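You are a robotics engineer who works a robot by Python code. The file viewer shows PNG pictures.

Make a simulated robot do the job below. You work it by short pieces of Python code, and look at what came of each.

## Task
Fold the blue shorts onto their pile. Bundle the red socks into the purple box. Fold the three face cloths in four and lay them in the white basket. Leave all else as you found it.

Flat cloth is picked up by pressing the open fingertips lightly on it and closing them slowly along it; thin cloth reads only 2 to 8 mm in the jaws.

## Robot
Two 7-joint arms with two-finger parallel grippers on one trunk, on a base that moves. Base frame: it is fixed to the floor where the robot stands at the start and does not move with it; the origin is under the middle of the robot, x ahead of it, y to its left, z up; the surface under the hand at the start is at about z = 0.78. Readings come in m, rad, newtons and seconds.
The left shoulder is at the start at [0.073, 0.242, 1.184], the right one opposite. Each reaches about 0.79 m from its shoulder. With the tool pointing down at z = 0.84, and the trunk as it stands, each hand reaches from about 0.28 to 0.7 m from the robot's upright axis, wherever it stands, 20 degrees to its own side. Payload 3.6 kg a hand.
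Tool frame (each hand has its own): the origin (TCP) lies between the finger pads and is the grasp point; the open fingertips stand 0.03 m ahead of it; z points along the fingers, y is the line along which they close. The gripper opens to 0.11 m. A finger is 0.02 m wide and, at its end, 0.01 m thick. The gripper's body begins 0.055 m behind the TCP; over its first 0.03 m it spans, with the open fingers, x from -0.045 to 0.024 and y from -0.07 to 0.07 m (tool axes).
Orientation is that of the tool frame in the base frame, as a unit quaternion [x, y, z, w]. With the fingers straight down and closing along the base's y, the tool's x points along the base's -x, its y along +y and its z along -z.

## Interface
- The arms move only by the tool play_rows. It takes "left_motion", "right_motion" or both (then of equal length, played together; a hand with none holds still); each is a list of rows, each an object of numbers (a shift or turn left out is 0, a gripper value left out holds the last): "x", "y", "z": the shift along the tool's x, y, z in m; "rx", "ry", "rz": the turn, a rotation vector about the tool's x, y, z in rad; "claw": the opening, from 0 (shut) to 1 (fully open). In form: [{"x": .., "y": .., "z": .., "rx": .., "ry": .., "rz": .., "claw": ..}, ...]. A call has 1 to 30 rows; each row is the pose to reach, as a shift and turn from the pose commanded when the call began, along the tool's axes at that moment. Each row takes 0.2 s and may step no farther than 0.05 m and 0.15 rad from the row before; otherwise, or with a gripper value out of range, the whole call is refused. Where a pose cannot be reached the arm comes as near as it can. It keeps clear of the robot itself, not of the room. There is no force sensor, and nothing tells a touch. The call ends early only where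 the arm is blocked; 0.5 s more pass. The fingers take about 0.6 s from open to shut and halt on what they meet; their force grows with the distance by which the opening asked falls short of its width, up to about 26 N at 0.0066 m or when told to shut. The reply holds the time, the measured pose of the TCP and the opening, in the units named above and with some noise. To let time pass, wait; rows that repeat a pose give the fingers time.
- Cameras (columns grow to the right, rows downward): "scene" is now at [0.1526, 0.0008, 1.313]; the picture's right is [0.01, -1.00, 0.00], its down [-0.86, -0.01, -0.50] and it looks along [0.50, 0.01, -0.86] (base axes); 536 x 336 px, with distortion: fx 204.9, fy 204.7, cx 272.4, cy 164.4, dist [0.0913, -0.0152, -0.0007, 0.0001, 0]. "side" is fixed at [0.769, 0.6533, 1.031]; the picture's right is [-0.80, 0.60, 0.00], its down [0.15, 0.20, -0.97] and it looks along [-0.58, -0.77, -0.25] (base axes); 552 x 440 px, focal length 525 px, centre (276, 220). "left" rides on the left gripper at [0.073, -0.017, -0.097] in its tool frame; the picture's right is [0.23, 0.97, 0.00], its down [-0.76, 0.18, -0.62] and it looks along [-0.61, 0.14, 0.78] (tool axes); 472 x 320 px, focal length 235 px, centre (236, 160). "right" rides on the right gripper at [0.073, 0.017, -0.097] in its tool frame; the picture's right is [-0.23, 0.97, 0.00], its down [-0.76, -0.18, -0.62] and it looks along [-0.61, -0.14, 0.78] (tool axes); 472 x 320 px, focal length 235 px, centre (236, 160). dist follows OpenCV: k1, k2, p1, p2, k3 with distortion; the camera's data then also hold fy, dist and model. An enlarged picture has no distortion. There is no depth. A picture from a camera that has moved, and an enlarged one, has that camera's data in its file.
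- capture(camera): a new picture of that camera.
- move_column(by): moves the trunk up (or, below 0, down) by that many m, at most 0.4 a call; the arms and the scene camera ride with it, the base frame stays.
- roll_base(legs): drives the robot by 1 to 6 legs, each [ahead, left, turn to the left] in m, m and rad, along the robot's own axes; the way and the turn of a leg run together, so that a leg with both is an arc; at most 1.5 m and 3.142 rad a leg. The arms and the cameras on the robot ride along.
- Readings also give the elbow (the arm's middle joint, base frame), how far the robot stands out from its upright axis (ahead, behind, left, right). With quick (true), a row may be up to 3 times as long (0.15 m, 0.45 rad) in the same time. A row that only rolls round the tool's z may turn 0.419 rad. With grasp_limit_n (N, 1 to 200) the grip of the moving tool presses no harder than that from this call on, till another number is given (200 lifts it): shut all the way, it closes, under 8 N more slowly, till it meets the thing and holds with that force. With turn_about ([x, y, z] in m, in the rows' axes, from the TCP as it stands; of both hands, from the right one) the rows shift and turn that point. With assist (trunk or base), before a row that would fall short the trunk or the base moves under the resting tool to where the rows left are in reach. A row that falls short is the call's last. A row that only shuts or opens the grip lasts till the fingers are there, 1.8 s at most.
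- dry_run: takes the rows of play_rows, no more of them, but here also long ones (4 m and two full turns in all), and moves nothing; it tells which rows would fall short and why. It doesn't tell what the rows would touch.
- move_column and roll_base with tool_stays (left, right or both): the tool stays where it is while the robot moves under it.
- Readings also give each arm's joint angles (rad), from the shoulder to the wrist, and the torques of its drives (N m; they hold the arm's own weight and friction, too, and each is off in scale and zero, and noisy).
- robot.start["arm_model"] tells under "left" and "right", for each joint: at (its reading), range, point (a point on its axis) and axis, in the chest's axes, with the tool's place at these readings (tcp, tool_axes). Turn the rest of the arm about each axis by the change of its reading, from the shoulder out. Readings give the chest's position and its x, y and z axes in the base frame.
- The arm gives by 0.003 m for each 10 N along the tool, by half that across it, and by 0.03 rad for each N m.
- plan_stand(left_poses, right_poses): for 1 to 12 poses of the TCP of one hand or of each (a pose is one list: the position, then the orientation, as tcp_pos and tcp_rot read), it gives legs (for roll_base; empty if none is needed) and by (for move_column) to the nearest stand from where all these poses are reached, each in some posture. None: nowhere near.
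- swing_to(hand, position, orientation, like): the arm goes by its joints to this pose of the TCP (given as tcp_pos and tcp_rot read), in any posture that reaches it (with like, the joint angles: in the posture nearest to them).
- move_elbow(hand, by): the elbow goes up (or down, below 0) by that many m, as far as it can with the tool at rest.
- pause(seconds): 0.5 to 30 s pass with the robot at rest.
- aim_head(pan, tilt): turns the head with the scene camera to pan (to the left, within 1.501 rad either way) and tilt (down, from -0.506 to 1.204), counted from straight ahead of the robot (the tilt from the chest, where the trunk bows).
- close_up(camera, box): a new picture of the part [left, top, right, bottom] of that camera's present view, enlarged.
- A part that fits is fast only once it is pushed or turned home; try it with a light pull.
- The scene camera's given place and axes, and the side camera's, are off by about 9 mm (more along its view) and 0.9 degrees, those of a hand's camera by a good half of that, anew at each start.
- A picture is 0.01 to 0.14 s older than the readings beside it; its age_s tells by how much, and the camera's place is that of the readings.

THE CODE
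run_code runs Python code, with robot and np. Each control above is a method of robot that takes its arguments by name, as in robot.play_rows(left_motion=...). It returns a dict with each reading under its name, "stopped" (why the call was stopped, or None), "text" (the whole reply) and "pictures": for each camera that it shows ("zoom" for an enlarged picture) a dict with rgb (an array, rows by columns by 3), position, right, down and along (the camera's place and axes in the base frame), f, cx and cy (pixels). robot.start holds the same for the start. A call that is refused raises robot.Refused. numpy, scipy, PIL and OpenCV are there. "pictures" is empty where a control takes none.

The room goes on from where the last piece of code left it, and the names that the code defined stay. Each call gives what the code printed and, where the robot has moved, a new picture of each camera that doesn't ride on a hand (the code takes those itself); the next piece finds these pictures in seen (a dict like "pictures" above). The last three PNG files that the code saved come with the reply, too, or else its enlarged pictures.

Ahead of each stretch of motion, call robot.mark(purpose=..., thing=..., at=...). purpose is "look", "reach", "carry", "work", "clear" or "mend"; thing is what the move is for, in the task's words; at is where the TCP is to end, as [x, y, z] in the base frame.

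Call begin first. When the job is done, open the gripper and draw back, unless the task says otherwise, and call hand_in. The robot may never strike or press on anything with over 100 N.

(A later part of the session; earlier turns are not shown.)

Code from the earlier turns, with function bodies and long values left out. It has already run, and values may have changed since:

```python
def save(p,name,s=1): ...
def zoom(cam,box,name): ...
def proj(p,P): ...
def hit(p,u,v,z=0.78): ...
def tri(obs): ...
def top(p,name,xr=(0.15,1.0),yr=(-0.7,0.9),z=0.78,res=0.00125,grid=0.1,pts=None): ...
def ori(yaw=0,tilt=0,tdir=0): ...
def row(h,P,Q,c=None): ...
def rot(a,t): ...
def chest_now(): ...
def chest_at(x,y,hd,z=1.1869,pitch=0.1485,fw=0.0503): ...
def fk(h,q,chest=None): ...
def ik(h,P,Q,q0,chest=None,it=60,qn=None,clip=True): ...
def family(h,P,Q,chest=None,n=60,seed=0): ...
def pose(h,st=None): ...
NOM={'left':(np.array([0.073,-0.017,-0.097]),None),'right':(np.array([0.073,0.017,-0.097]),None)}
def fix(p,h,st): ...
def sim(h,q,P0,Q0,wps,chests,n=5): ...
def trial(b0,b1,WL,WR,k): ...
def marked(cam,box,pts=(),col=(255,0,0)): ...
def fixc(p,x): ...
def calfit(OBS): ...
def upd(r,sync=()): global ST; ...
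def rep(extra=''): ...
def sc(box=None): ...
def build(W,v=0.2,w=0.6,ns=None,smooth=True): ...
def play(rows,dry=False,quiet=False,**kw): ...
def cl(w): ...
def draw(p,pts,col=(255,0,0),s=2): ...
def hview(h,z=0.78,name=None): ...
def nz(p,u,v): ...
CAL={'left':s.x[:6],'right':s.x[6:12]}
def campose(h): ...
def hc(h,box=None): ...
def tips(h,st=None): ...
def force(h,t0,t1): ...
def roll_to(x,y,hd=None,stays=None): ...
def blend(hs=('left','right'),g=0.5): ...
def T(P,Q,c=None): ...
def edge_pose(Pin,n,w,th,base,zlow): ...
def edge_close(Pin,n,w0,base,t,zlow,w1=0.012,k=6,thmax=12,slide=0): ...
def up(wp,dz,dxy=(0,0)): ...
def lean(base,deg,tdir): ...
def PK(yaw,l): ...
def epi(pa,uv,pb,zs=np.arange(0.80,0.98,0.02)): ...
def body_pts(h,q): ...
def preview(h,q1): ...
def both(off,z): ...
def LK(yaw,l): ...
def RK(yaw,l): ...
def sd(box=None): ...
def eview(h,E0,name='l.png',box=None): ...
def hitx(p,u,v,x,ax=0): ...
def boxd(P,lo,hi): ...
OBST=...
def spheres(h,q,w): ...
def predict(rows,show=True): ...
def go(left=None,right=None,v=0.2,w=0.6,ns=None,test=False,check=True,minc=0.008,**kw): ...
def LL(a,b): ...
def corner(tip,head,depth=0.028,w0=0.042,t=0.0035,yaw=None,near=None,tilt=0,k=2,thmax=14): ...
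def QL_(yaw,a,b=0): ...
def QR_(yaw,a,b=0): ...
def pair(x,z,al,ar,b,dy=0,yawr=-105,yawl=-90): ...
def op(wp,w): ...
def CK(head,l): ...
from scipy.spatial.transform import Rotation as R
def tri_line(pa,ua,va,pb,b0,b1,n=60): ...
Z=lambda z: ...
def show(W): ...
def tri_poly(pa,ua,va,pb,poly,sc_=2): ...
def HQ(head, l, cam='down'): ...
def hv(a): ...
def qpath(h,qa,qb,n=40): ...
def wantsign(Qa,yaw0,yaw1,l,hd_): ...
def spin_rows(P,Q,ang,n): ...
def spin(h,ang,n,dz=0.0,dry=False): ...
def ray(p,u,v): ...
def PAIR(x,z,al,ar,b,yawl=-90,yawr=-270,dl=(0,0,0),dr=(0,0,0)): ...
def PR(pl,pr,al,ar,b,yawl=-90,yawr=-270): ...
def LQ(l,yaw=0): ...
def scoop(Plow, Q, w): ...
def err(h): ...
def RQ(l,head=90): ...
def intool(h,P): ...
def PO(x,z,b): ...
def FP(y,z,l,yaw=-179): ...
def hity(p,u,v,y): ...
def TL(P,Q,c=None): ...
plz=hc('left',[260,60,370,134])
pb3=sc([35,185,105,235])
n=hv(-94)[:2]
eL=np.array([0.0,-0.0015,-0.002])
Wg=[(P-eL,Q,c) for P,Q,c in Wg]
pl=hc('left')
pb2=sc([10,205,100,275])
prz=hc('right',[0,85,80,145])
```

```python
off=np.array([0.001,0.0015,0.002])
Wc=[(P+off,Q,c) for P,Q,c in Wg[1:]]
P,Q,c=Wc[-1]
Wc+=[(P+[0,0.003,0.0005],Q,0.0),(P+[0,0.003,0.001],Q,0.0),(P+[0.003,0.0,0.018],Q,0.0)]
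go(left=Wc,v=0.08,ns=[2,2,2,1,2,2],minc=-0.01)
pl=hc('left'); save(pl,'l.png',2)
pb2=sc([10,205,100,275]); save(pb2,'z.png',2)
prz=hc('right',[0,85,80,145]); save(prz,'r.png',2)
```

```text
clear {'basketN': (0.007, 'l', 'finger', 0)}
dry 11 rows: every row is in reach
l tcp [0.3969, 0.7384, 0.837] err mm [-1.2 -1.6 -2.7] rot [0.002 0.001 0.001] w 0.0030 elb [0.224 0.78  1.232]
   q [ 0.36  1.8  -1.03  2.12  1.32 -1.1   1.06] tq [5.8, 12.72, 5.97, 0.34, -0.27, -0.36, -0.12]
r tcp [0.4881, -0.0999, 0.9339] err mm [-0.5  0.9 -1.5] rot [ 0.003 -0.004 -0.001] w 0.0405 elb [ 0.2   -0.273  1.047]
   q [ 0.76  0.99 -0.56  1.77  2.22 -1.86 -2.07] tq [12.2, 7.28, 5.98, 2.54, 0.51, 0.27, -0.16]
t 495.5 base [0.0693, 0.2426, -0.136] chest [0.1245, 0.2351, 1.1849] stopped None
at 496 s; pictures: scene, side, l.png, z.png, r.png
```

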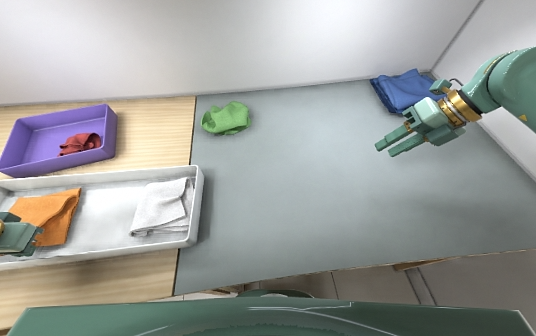

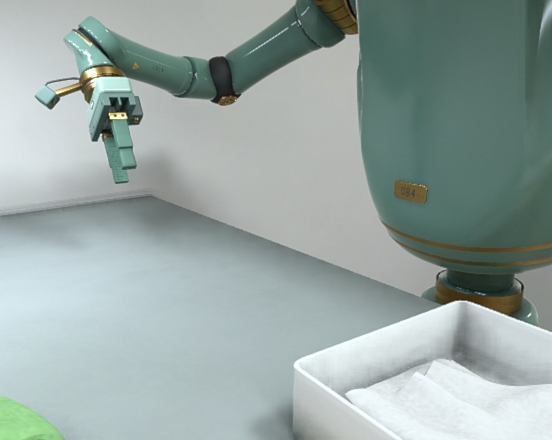

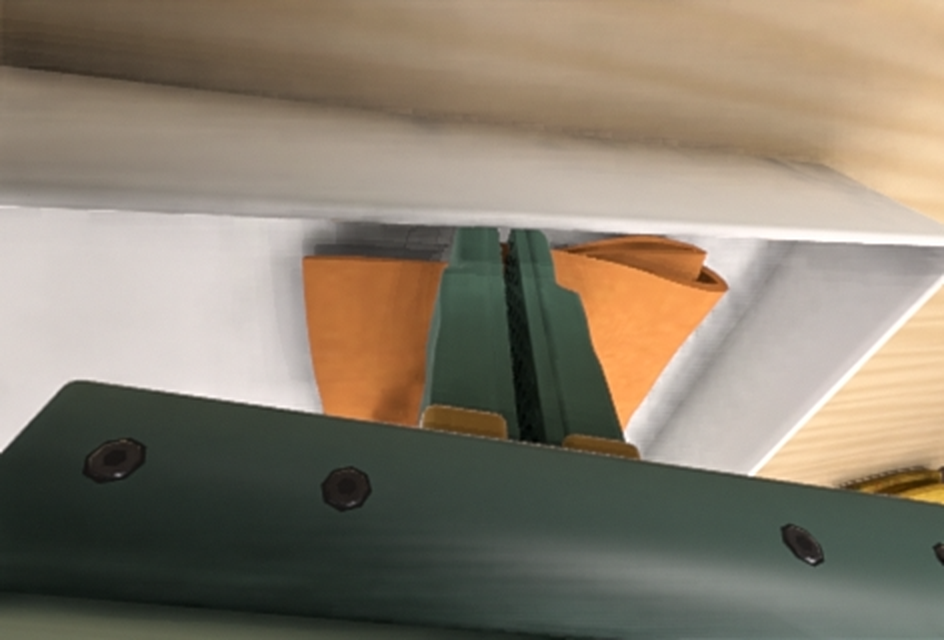

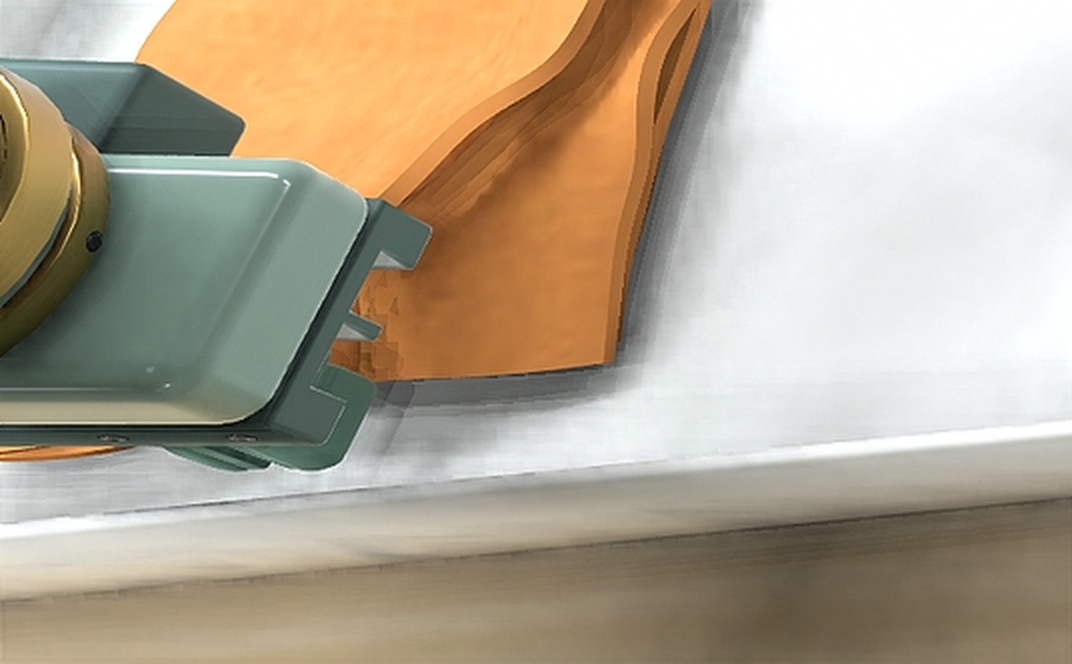

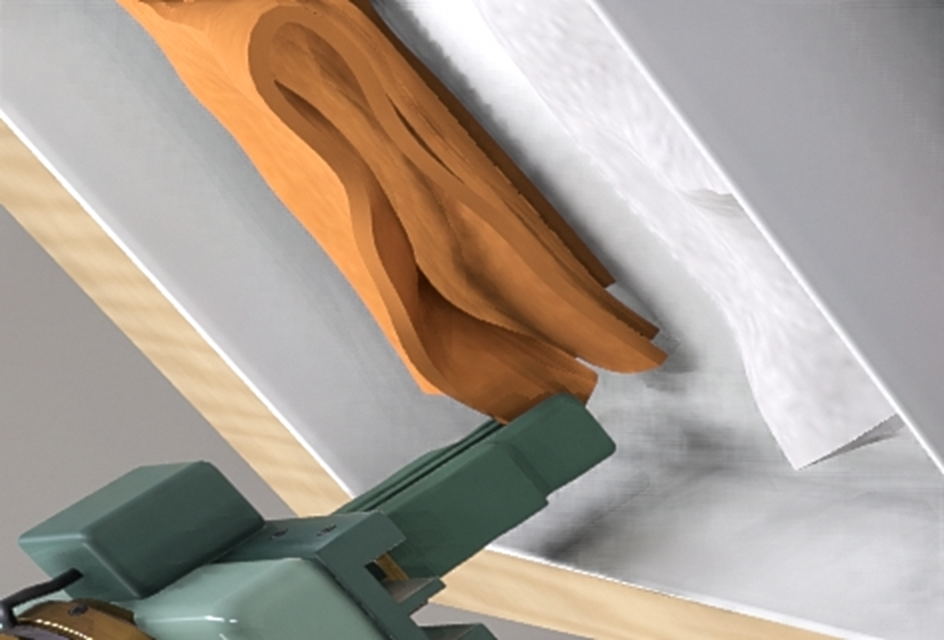

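```python
eL=np.array([-0.001,-0.0016,-0.0027])
QF=lambda l:lean(ori(-2),l,88)
go(left=[TL([0.400,0.733,0.811],QF(24),0.0),TL([0.402,0.712,0.804],QF(32),0.0)],v=0.05,w=0.35,minc=-0.01)
pl=hc('left'); save(pl,'l.png',2)
pb2=sc([0,175,120,275]); save(pb2,'z.png',2)
prz=hc('right',[0,85,80,145]); save(prz,'r.png',2)
```

```text
clear {'basketN': (0.001, 'l', 'body', 5)}
dry 6 rows: every row is in reach
l tcp [0.4027, 0.6952, 0.8277] err mm [ 0.3 -2.5 -4.4] rot [ 0.005 -0.     0.006] w 0.0030 elb [0.242 0.777 1.15 ]
   q [ 0.34  1.53 -0.93  2.22  1.28 -1.82  1.6 ] tq [6.68, 11.69, 5.85, 1.43, -0.41, -0.45, -0.17]
r tcp [0.4882, -0.0998, 0.9339] err mm [-0.4  1.  -1.5] rot [ 0.003 -0.004 -0.001] w 0.0405 elb [ 0.204 -0.274  1.045]
   q [ 0.76  0.99 -0.56  1.77  2.22 -1.86 -2.07] tq [11.94, 7.22, 6.59, 2.83, 0.52, 0.31, -0.3]
t 497.2 base [0.0693, 0.2426, -0.136] chest [0.1246, 0.2352, 1.1849] stopped None
at 497 s; pictures: scene, side, l.png, z.png, r.png
```

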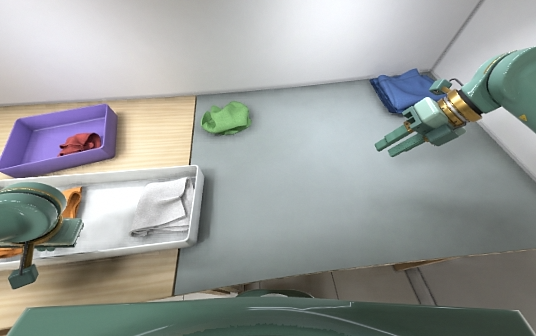

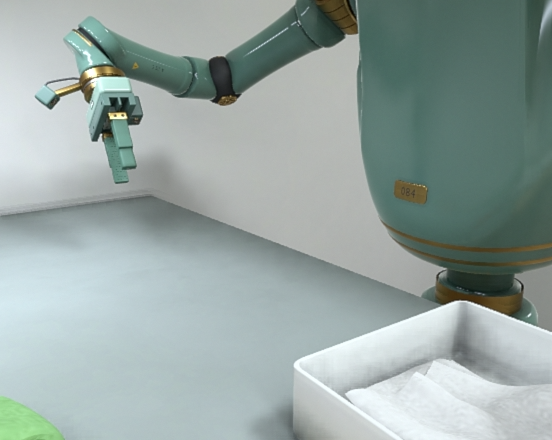

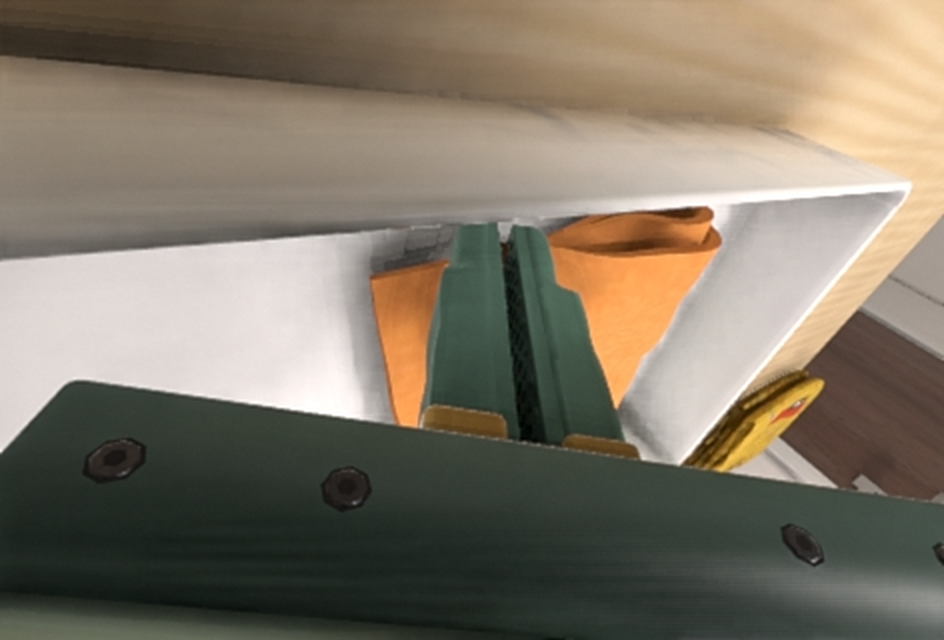

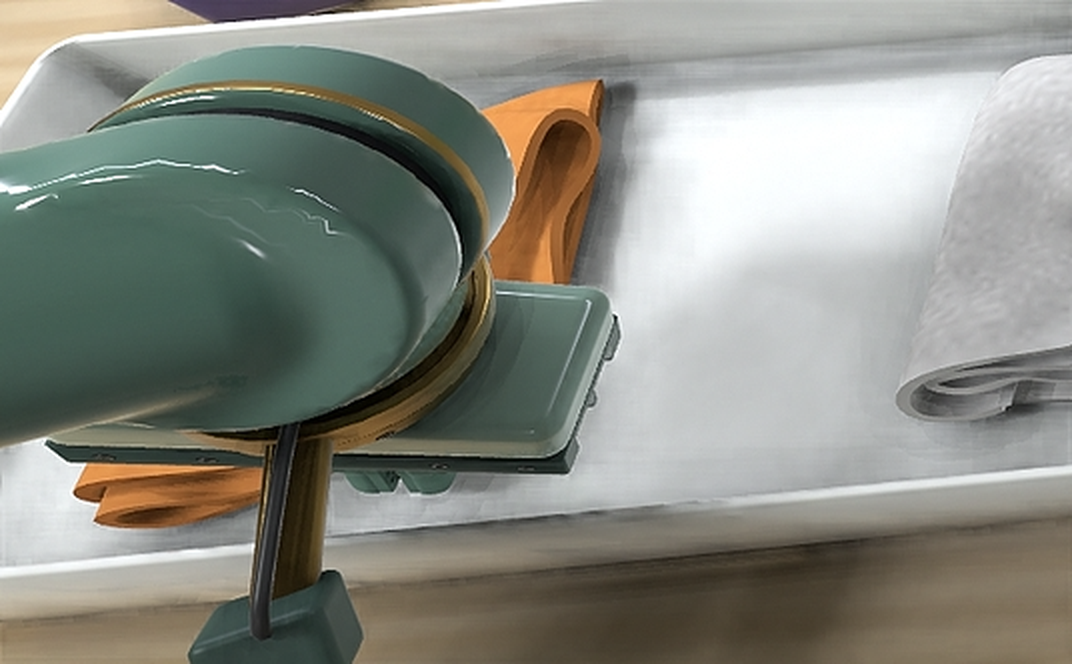

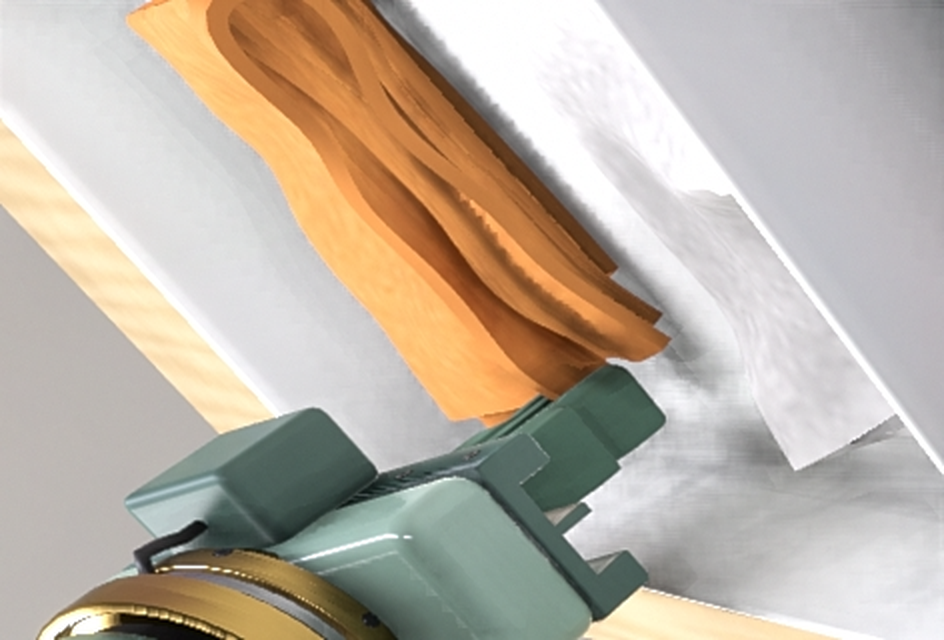

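```python
print('L3',np.round(hit(pl,372/2,277/2,0.794),4),'inner fold',np.round(hit(pl,712/2,215/2,0.796),4),'outer fold',np.round(hit(pl,721/2,240/2,0.796),4))
P,Q=pose('left'); print(P+Q.apply([0,0,0.03]))
plz=hc('left',[220,95,290,165]); save(plz,'l.png',1.5)
```

```text
L3 [0.414 0.681 0.794] inner fold [0.411 0.845 0.796] outer fold [0.427 0.868 0.796]
[0.403 0.711 0.802]
at 497 s; pictures: l.png
```

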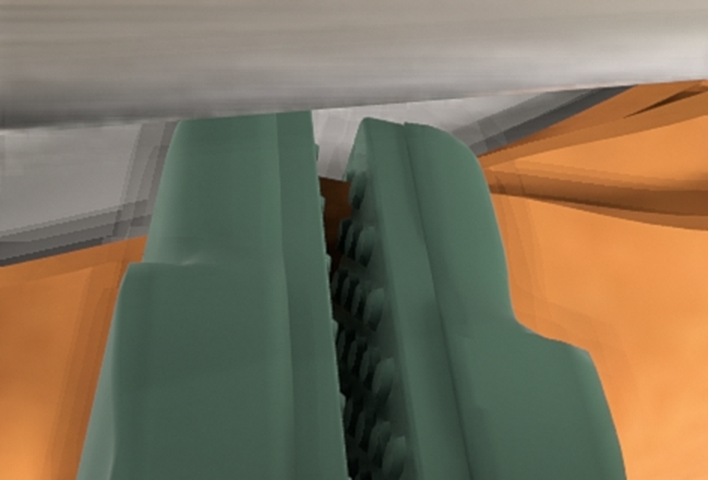

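```python
robot.mark(purpose='clear',thing='orange face cloth',at=[0.45,0.66,0.93])
go(left=[TL([0.403,0.705,0.809],QF(28),cl(0.024)),TL([0.403,0.692,0.822],QF(24),cl(0.03)),TL([0.41,0.68,0.86],QF(15),cl(0.03)),TL([0.44,0.66,0.905],QF(8),cl(0.03))],v=[0.05,0.08,0.14,0.18],ns=[2,1,2,2],w=0.5,minc=-0.01)
pl=hc('left'); save(pl,'l.png',2)
pb=sc([0,150,220,290]); save(pb,'z.png',2)
top(pl,'t.png',xr=(0.36,0.60),yr=(0.60,0.90),z=0.795,res=0.0004,grid=0.02)
```

```text
clear {'basketN': (0.007, 'l', 'body', 0)}
dry 8 rows: every row is in reach
l tcp [0.4394, 0.6556, 0.9347] err mm [-1.5 -1.8 -2.7] rot [0.005 0.    0.003] w 0.0298 elb [0.214 0.778 1.239]
   q [ 0.55  1.79 -0.76  2.25  1.83 -1.5   1.15] tq [6.41, 11.0, 6.98, -0.17, -0.13, -0.29, -0.14]
r tcp [0.4882, -0.0998, 0.9338] err mm [-0.4  1.  -1.6] rot [ 0.003 -0.004 -0.001] w 0.0405 elb [ 0.202 -0.275  1.046]
   q [ 0.76  0.99 -0.56  1.77  2.22 -1.86 -2.07] tq [12.71, 7.31, 6.47, 3.28, 0.51, 0.25, -0.22]
t 499.2 base [0.0693, 0.2426, -0.136] chest [0.1247, 0.2351, 1.1846] stopped None
at 499 s; pictures: scene, side, l.png, z.png, t.png
```

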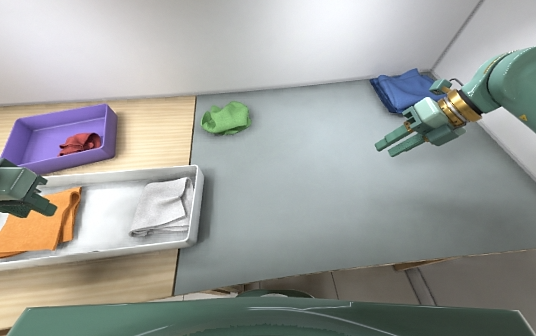

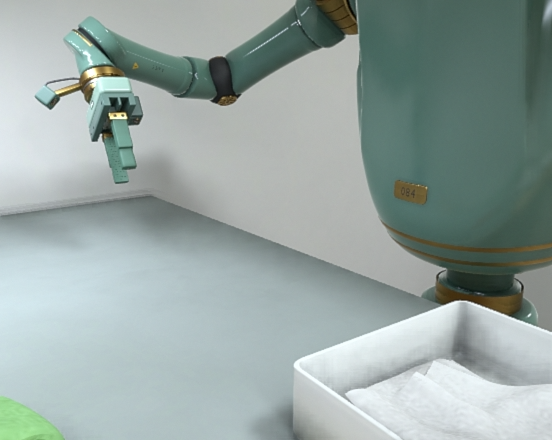

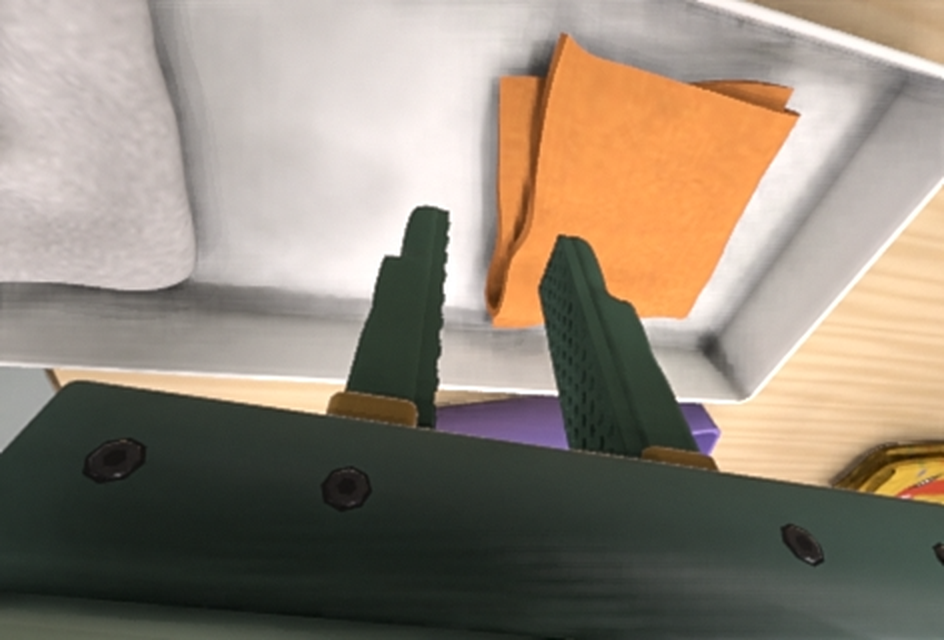

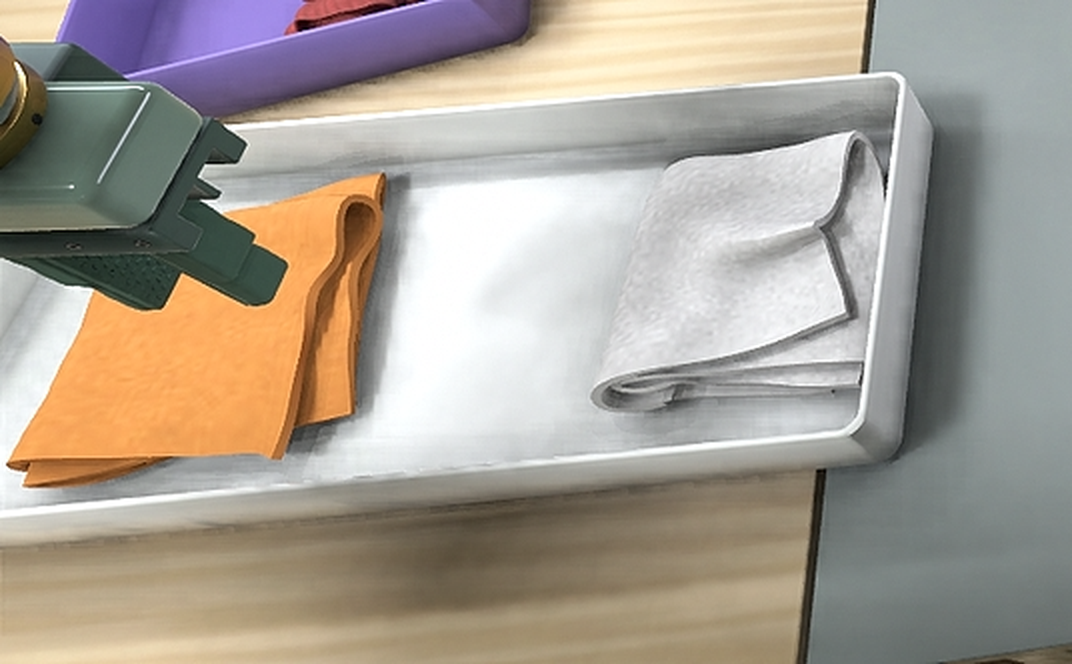

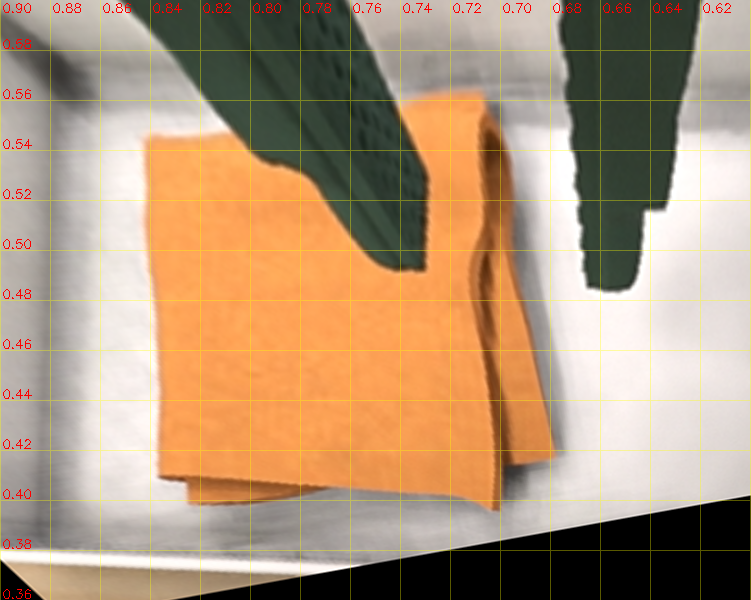

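```python
g1=sc([192,92,262,142]); save(g1,'z.png',2)
g2=sd([0,360,110,440]); save(g2,'sd.png',1.5)
pr=hc('right'); print(proj(pr,[0.79,0.32,0.8]))
top(g1,'t.png',xr=(0.68,0.92),yr=(0.2,0.44),z=0.80,res=0.0003,grid=0.02)
```

```text
[ -52.763 -141.767]
at 499 s; pictures: z.png, sd.png, t.png
```

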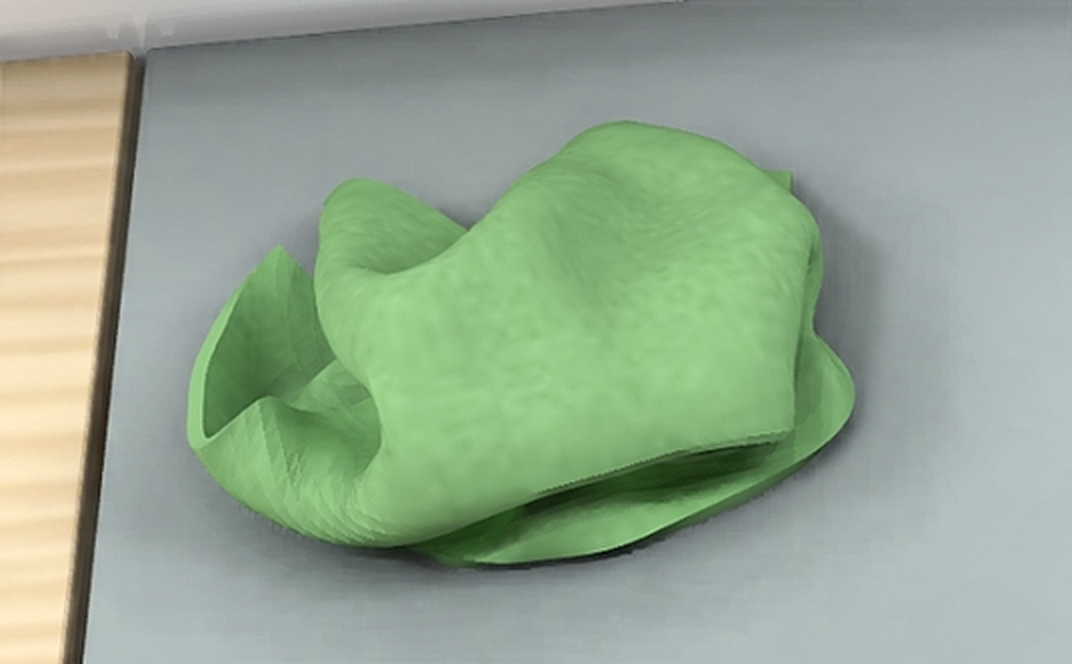

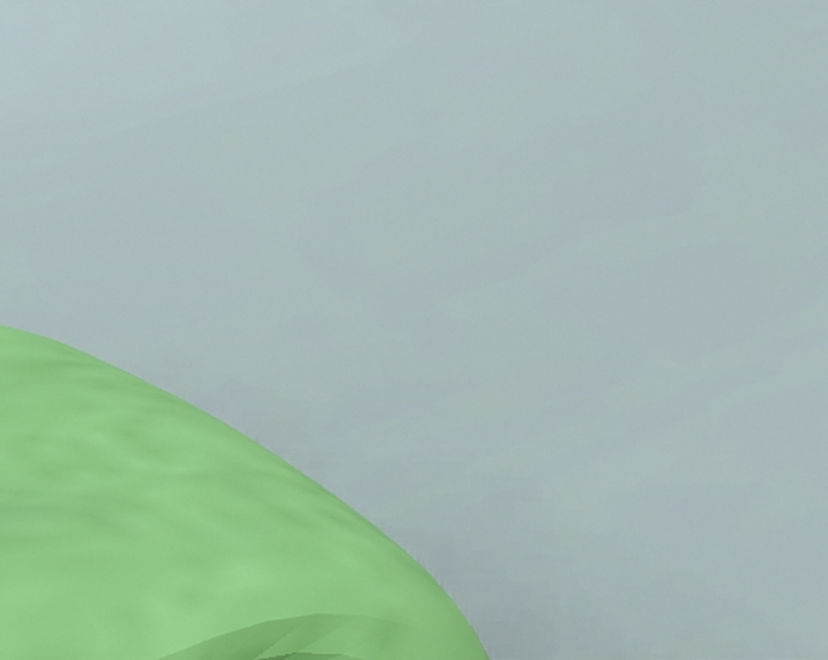

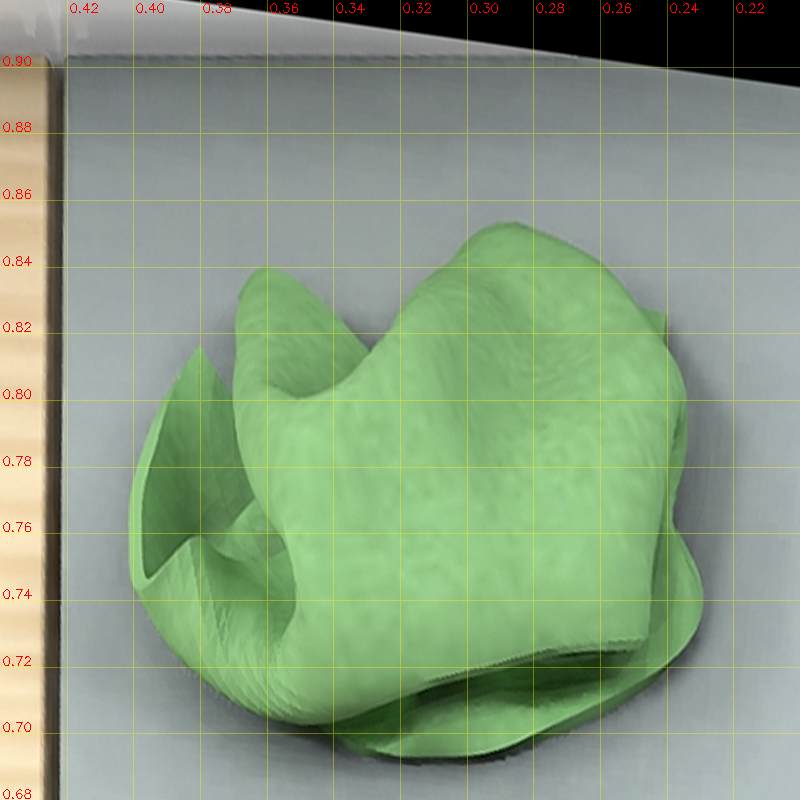

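```python
def camat(h,wp):
    P,Q=wp[0],wp[1]
    p=dict(f=235,cx=236,cy=160)
    p['position']=P+Q.apply(NOM[h][0]+CAL[h][:3]);M=Q.as_matrix()@NOM[h][1]@R.from_rotvec(CAL[h][3:]).as_matrix()
    p['right'],p['down'],p['along']=M.T;return p
pts=np.array([[0.79,0.385,0.80],[0.73,0.39,0.82],[0.72,0.25,0.81],[0.85,0.245,0.78],[0.83,0.35,0.8]])
for tip,Q in [([0.68,0.47,0.90],lean(ori(0),25,0)),([0.70,0.46,0.90],lean(ori(-20),28,-15)),([0.72,0.42,0.89],lean(ori(-10),30,0)),([0.72,0.42,0.89],lean(ori(-60),28,0)),([0.74,0.40,0.89],lean(ori(-90),30,0))]:
    wp=T(tip,Q,cl(0.03)); c=camat('left',wp); print(tip,np.round(c['position'],3),np.round(proj(c,pts)).tolist())
    go(left=[T([0.53,0.58,0.925],lean(ori(-2),12,20)),wp],test=True)
```

```text
[0.68, 0.47, 0.9] [0.569 0.448 0.98 ] [[158.0, 93.0], [153.0, 65.0], [-30.0, 4.0], [58.0, 89.0], [133.0, 108.0]]
pred l [ 0.861  0.759 -0.634  1.8    1.357 -1.947  1.369] elb [0.375 0.649 1.017] err 0.000 marg 0.28
clear {}
dry 8 rows: every row is in reach
[0.7, 0.46, 0.9] [0.583 0.474 0.974] [[194.0, 95.0], [176.0, 68.0], [35.0, 60.0], [119.0, 114.0], [178.0, 115.0]]
pred l [ 0.834  0.738 -0.566  1.733  1.33  -1.778  0.874] elb [0.373 0.645 1.011] err 0.000 marg 0.28
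clear {}
dry 9 rows: every row is in reach
[0.72, 0.42, 0.89] [0.6   0.41  0.959] [[207.0, 80.0], [207.0, 47.0], [2.0, 12.0], [99.0, 94.0], [179.0, 102.0]]
pred l [ 0.918  0.595 -0.699  1.659  1.14  -1.84   1.15 ] elb [0.399 0.602 1.004] err 0.000 marg 0.28
clear {}
dry 10 rows: every row is in reach
[0.72, 0.42, 0.89] [0.617 0.467 0.971] [[234.0, 104.0], [198.0, 90.0], [110.0, 172.0], [194.0, 170.0], [236.0, 134.0]]
pred l [ 0.949  0.596 -0.721  1.631  1.191 -1.861  0.286] elb [0.404 0.602 1.01 ] err 0.000 marg 0.28
clear {}
dry 12 rows: every row is in reach
[0.74, 0.4, 0.89] [0.661 0.467 0.983] [[238.0, 84.0], [187.0, 89.0], [164.0, 202.0], [244.0, 168.0], [261.0, 114.0]]
pred l [ 1.011  0.549 -0.792  1.546  1.13  -1.781 -0.251] elb [0.417 0.586 1.017] err 0.000 marg 0.28
clear {}
dry 16 rows: every row is in reach
at 499 s; pictures: scene, side
```

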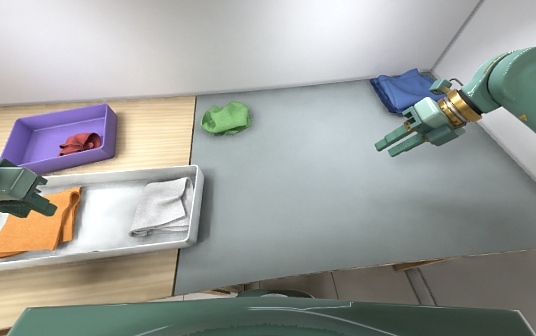

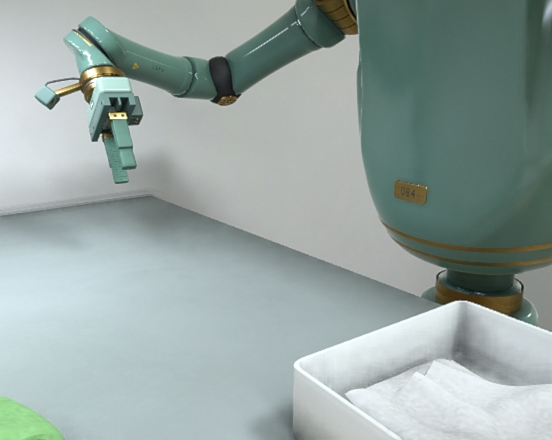

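```python
robot.mark(purpose='reach',thing='green face cloth',at=[0.71,0.42,0.92])
go(left=[T([0.54,0.57,0.925],lean(ori(-6),14,20)),T([0.72,0.42,0.895],lean(ori(-20),30,-10),cl(0.03))],v=0.2)
pa=hc('left'); save(pa,'l.png',2)
paz=hc('left',[10,10,270,186]); save(paz,'lz.png',2)
```

```text
clear {}
dry 10 rows: every row is in reach
l tcp [0.7041, 0.4206, 0.916] err mm [-1.1 -2.  -5. ] rot [0.006 0.001 0.003] w 0.0298 elb [0.394 0.621 1.009]
   q [ 0.92  0.64 -0.71  1.66  1.2  -1.74  0.94] tq [16.18, 3.81, 6.99, 3.74, -0.49, 0.25, -0.2]
r tcp [0.4881, -0.0997, 0.934] err mm [-0.5  1.1 -1.4] rot [ 0.003 -0.004 -0.001] w 0.0405 elb [ 0.202 -0.275  1.046]
   q [ 0.76  0.99 -0.56  1.77  2.22 -1.86 -2.07] tq [11.49, 6.65, 6.13, 2.95, 0.46, 0.32, -0.21]
t 501.8 base [0.0693, 0.2426, -0.136] chest [0.1245, 0.2353, 1.1847] stopped None
at 502 s; pictures: scene, side, l.png, lz.png
```

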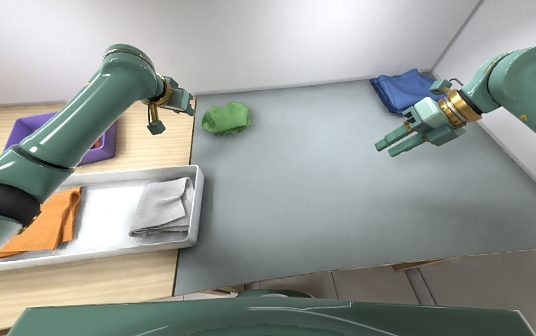

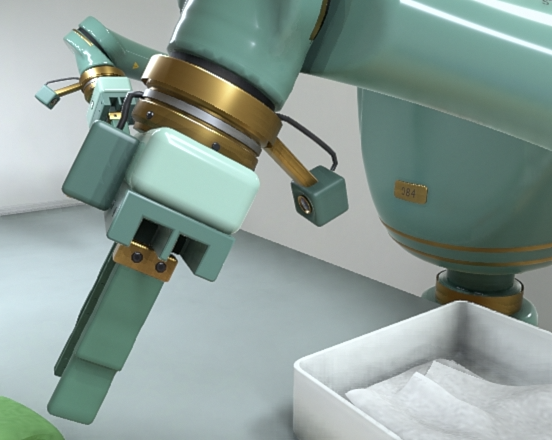

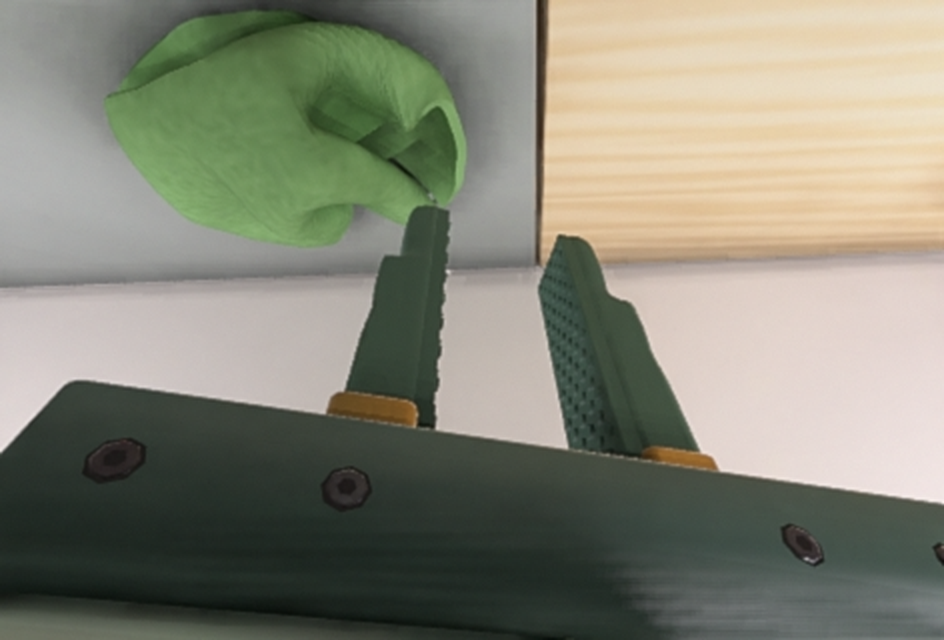

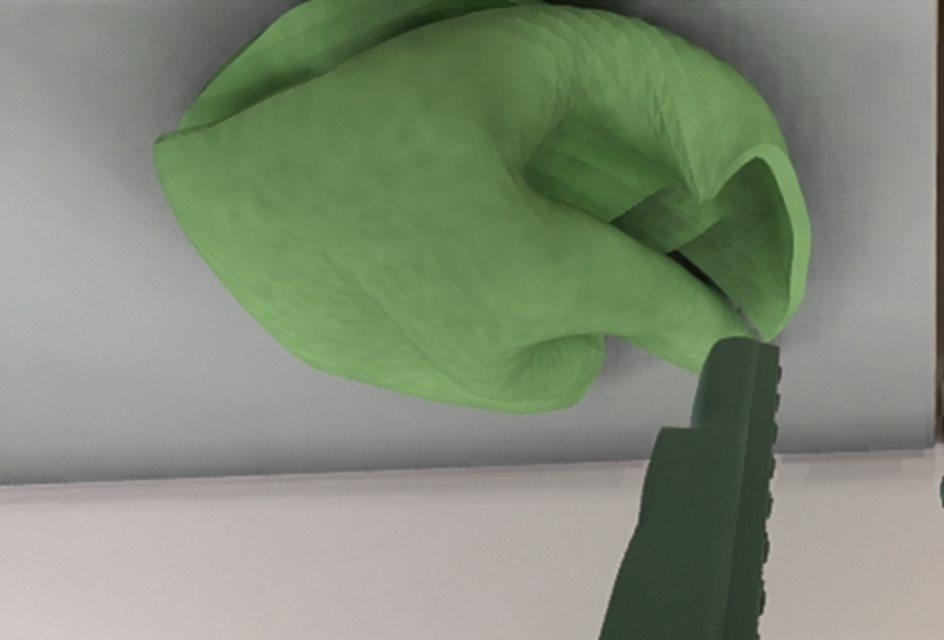

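```python
pa1=hc('left',[155,35,255,115]); save(pa1,'l.png',2)
pa2=hc('left',[40,5,130,75]); save(pa2,'lz.png',2)
g3=sc([198,104,228,134]); save(g3,'z.png',2)
```

```text
at 502 s; pictures: l.png, lz.png, z.png
```

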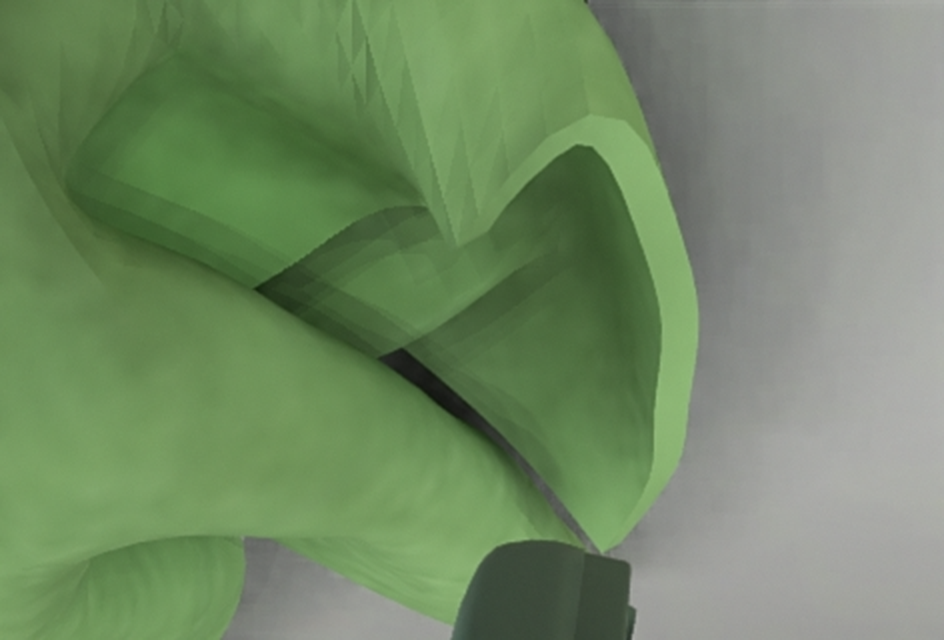

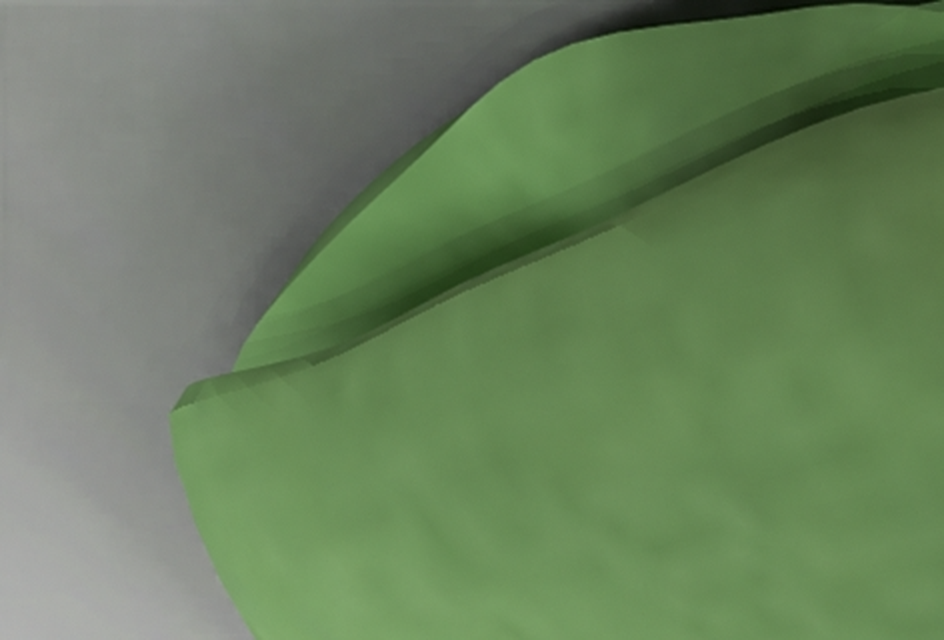

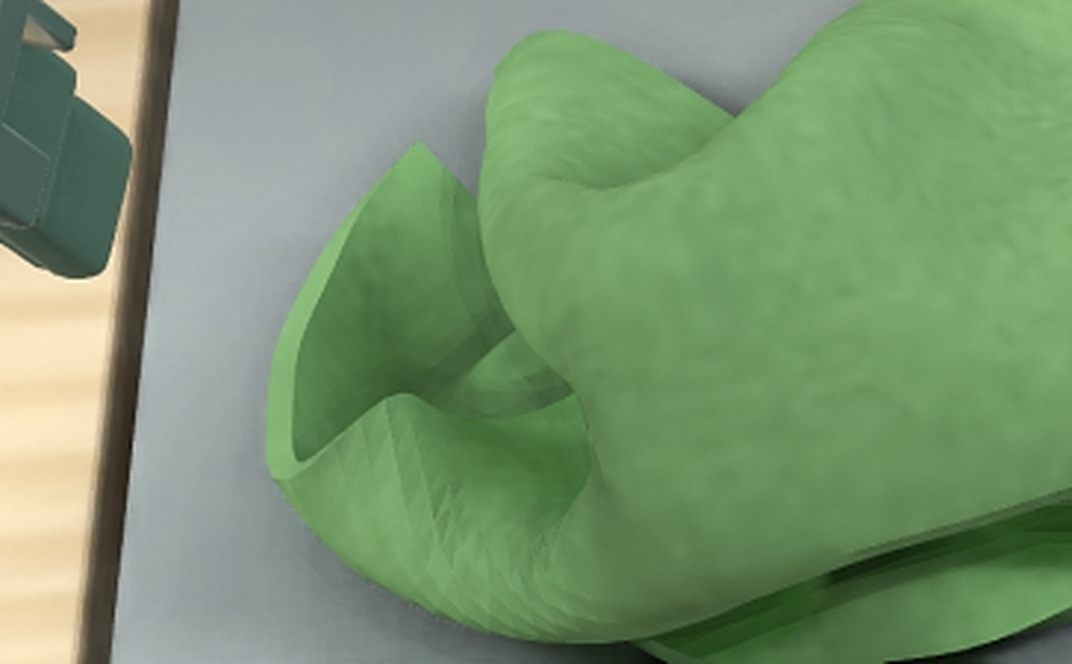

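```python
print('corner',tri([(pa1,603/2,553/2),(g3,420/2,142/2)]))
print('bend',tri([(pa1,592/2,115/2),(g3,275/2,480/2)]))
print('peak',tri([(pa1,458/2,244/2),(g3,388/2,397/2)]))
poly=[(420,142),(355,210),(310,275),(285,335),(279,400),(283,465)]
for u,v in [(650,500),(668,450),(678,380),(676,300),(655,220),(625,145)]:
    print(tri_poly(pa1,u,v,g3,poly))
for z in (0.782,0.79,0.80,0.81): print(z,np.round(hit(pa1,603/2,553/2,z),4),np.round(hit(g3,420/2,142/2,z),4))
for u,v in [(540,475),(470,405),(405,350)]: print('low edge',np.round(hit(pa1,u/2,v/2,0.784),4))
```

```text
corner (array([0.815, 0.38 , 0.806]), [0.0044134882013677325, 0.004413488201367786])
bend (array([0.736, 0.396, 0.812]), [0.0031978925758725492, 0.0031978925758724677])
peak (array([0.748, 0.379, 0.815]), [0.003353817678999871, 0.0033538176789996506])
(array([0.832, 0.384, 0.789]), 0.0018528093432766748, (np.float64(420.0), np.float64(142.0)))
(array([0.827, 0.388, 0.786]), 7.111023700336216e-05, (np.float64(395.625), np.float64(167.5)))
(array([0.8  , 0.394, 0.796]), 1.0722707414750496e-05, (np.float64(334.375), np.float64(239.79166666666666)))
(array([0.778, 0.397, 0.802]), 4.4320750014456055e-05, (np.float64(295.4166666666667), np.float64(310.0)))
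(array([0.761, 0.398, 0.805]), 8.306710108873727e-05, (np.float64(281.75), np.float64(370.2083333333333)))
(array([0.749, 0.397, 0.807]), 4.225123975359447e-06, (np.float64(280.1666666666667), np.float64(418.9583333333333)))
0.782 [0.857 0.372 0.782] [0.836 0.385 0.782]
0.79 [0.846 0.375 0.79 ] [0.827 0.383 0.79 ]
0.8 [0.832 0.378 0.8  ] [0.816 0.38  0.8  ]
0.81 [0.817 0.381 0.81 ] [0.804 0.377 0.81 ]
low edge [0.833 0.367 0.784]
low edge [0.816 0.36  0.784]
low edge [0.804 0.354 0.784]
at 502 s; pictures: none, as the robot has not moved
```

```python
go(left=[T([0.80,0.392,0.862],lean(ori(-15),24,-10),cl(0.036))],v=0.12)
pb_=hc('left'); save(pb_,'l.png',2)
pb1=hc('left',[160,0,320,128]); save(pb1,'lz.png',2)
```

```text
clear {}
dry 4 rows: every row is in reach
l tcp [0.7908, 0.3936, 0.8879] err mm [ 2.8 -0.5 -1.5] rot [ 0.002 -0.001  0.002] w 0.0358 elb [0.45  0.526 1.041]
   q [ 1.16  0.35 -0.74  1.    1.12 -1.57  0.7 ] tq [20.46, 1.9, 5.33, 4.01, -0.26, 0.21, -0.19]
r tcp [0.4883, -0.1001, 0.9337] err mm [-0.3  0.7 -1.7] rot [ 0.003 -0.004 -0.001] w 0.0405 elb [ 0.202 -0.275  1.046]
   q [ 0.76  0.99 -0.56  1.77  2.22 -1.86 -2.07] tq [12.22, 6.5, 5.97, 2.56, 0.52, 0.3, -0.19]
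t 503.5 base [0.0693, 0.2426, -0.136] chest [0.1249, 0.2349, 1.1846] stopped None
at 504 s; pictures: scene, side, l.png, lz.png
```

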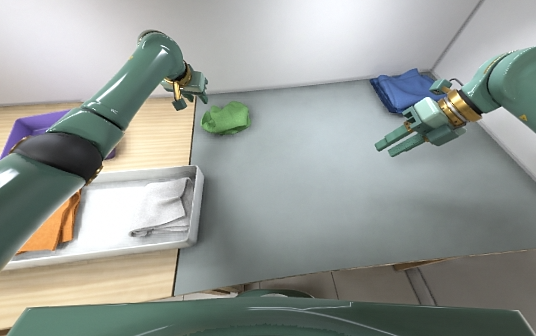

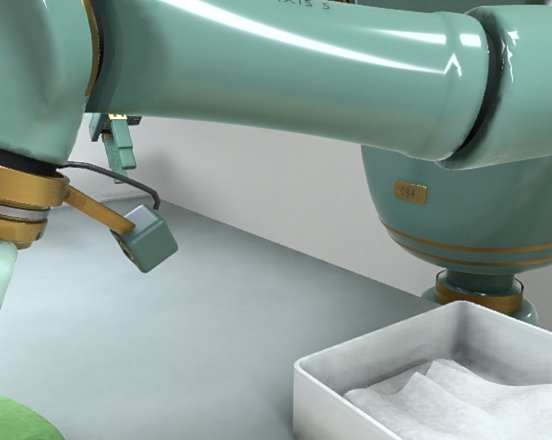

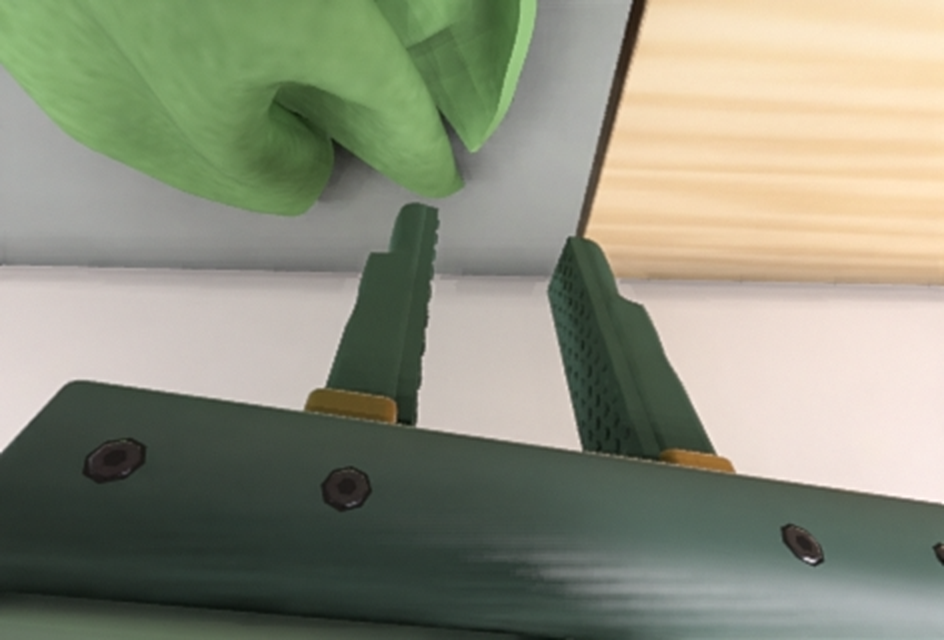

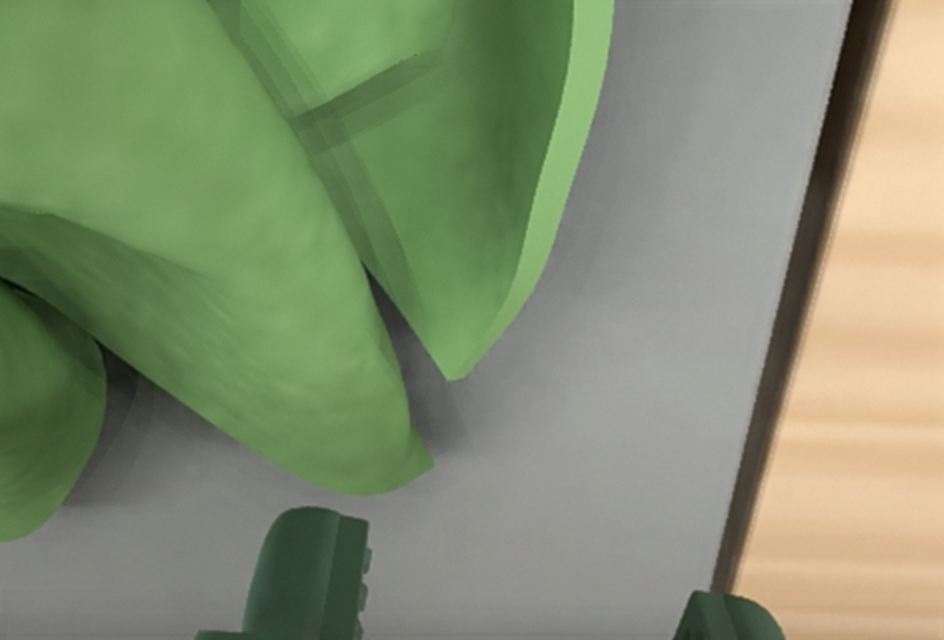

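```python
print('corner',tri([(pa1,603/2,553/2),(pb1,452/2,381/2)]),tri([(g3,420/2,142/2),(pb1,452/2,381/2)]))
print('kink',tri([(pa1,682/2,462/2),(pb1,537/2,285/2)]), tri([(pa1,652/2,472/2),(pb1,513/2,280/2)]))
poly=[(460,378),(525,283),(545,200),(575,110),(592,0)]
for u,v in [(668,467),(678,380),(678,320)]:
    print(tri_poly(pa1,u,v,pb1,poly))
print('X',tri([(pa1,405/2,348/2),(pb1,297/2,120/2)]))
print('ridge',[tri_poly(pa1,u,v,pb1,[(410,420),(385,310),(350,230),(300,140),(230,30)]) for u,v in [(500,460),(420,385),(330,325)]])
print('seam',np.round(hit(pb_,582/2,235/2,0.78),3),np.round(hit(pb_,634/2,2/2,0.78),3),np.round(hit(pa,538/2,262/2,0.78),3),np.round(hit(pa,538/2,5/2,0.78),3))
```

```text
corner (array([0.803, 0.383, 0.82 ]), [0.0011940661112754176, 0.001194066111275275]) (array([0.821, 0.381, 0.797]), [0.0012810260263497514, 0.0012810260263498429])
kink (array([0.792, 0.395, 0.814]), [0.0015313113199239591, 0.0015313113199239019]) (array([0.788, 0.392, 0.819]), [0.0015509873535125773, 0.0015509873535124257])
(array([0.79 , 0.393, 0.816]), 0.0015897039757819204, (np.float64(525.0), np.float64(283.0)))
(array([0.832, 0.388, 0.768]), 6.860701257593559e-06, (np.float64(508.75), np.float64(306.75)))
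(array([0.794, 0.395, 0.791]), 1.6685669013904266e-05, (np.float64(548.75), np.float64(188.75)))
X (array([0.77 , 0.366, 0.814]), [0.0005959284877619262, 0.0005959284877619631])
ridge [(array([0.794, 0.372, 0.811]), 3.675093016675272e-05, (np.float64(376.25), np.float64(290.0))), (array([0.774, 0.368, 0.815]), 2.7335902514039673e-05, (np.float64(316.6666666666667), np.float64(170.0))), (array([0.757, 0.363, 0.821]), 8.0319812844038e-05, (np.float64(241.66666666666669), np.float64(48.33333333333334)))]
seam [0.896 0.436 0.78 ] [0.776 0.434 0.78 ] [0.94  0.435 0.78 ] [0.729 0.435 0.78 ]
at 504 s; pictures: none, as the robot has not moved
```

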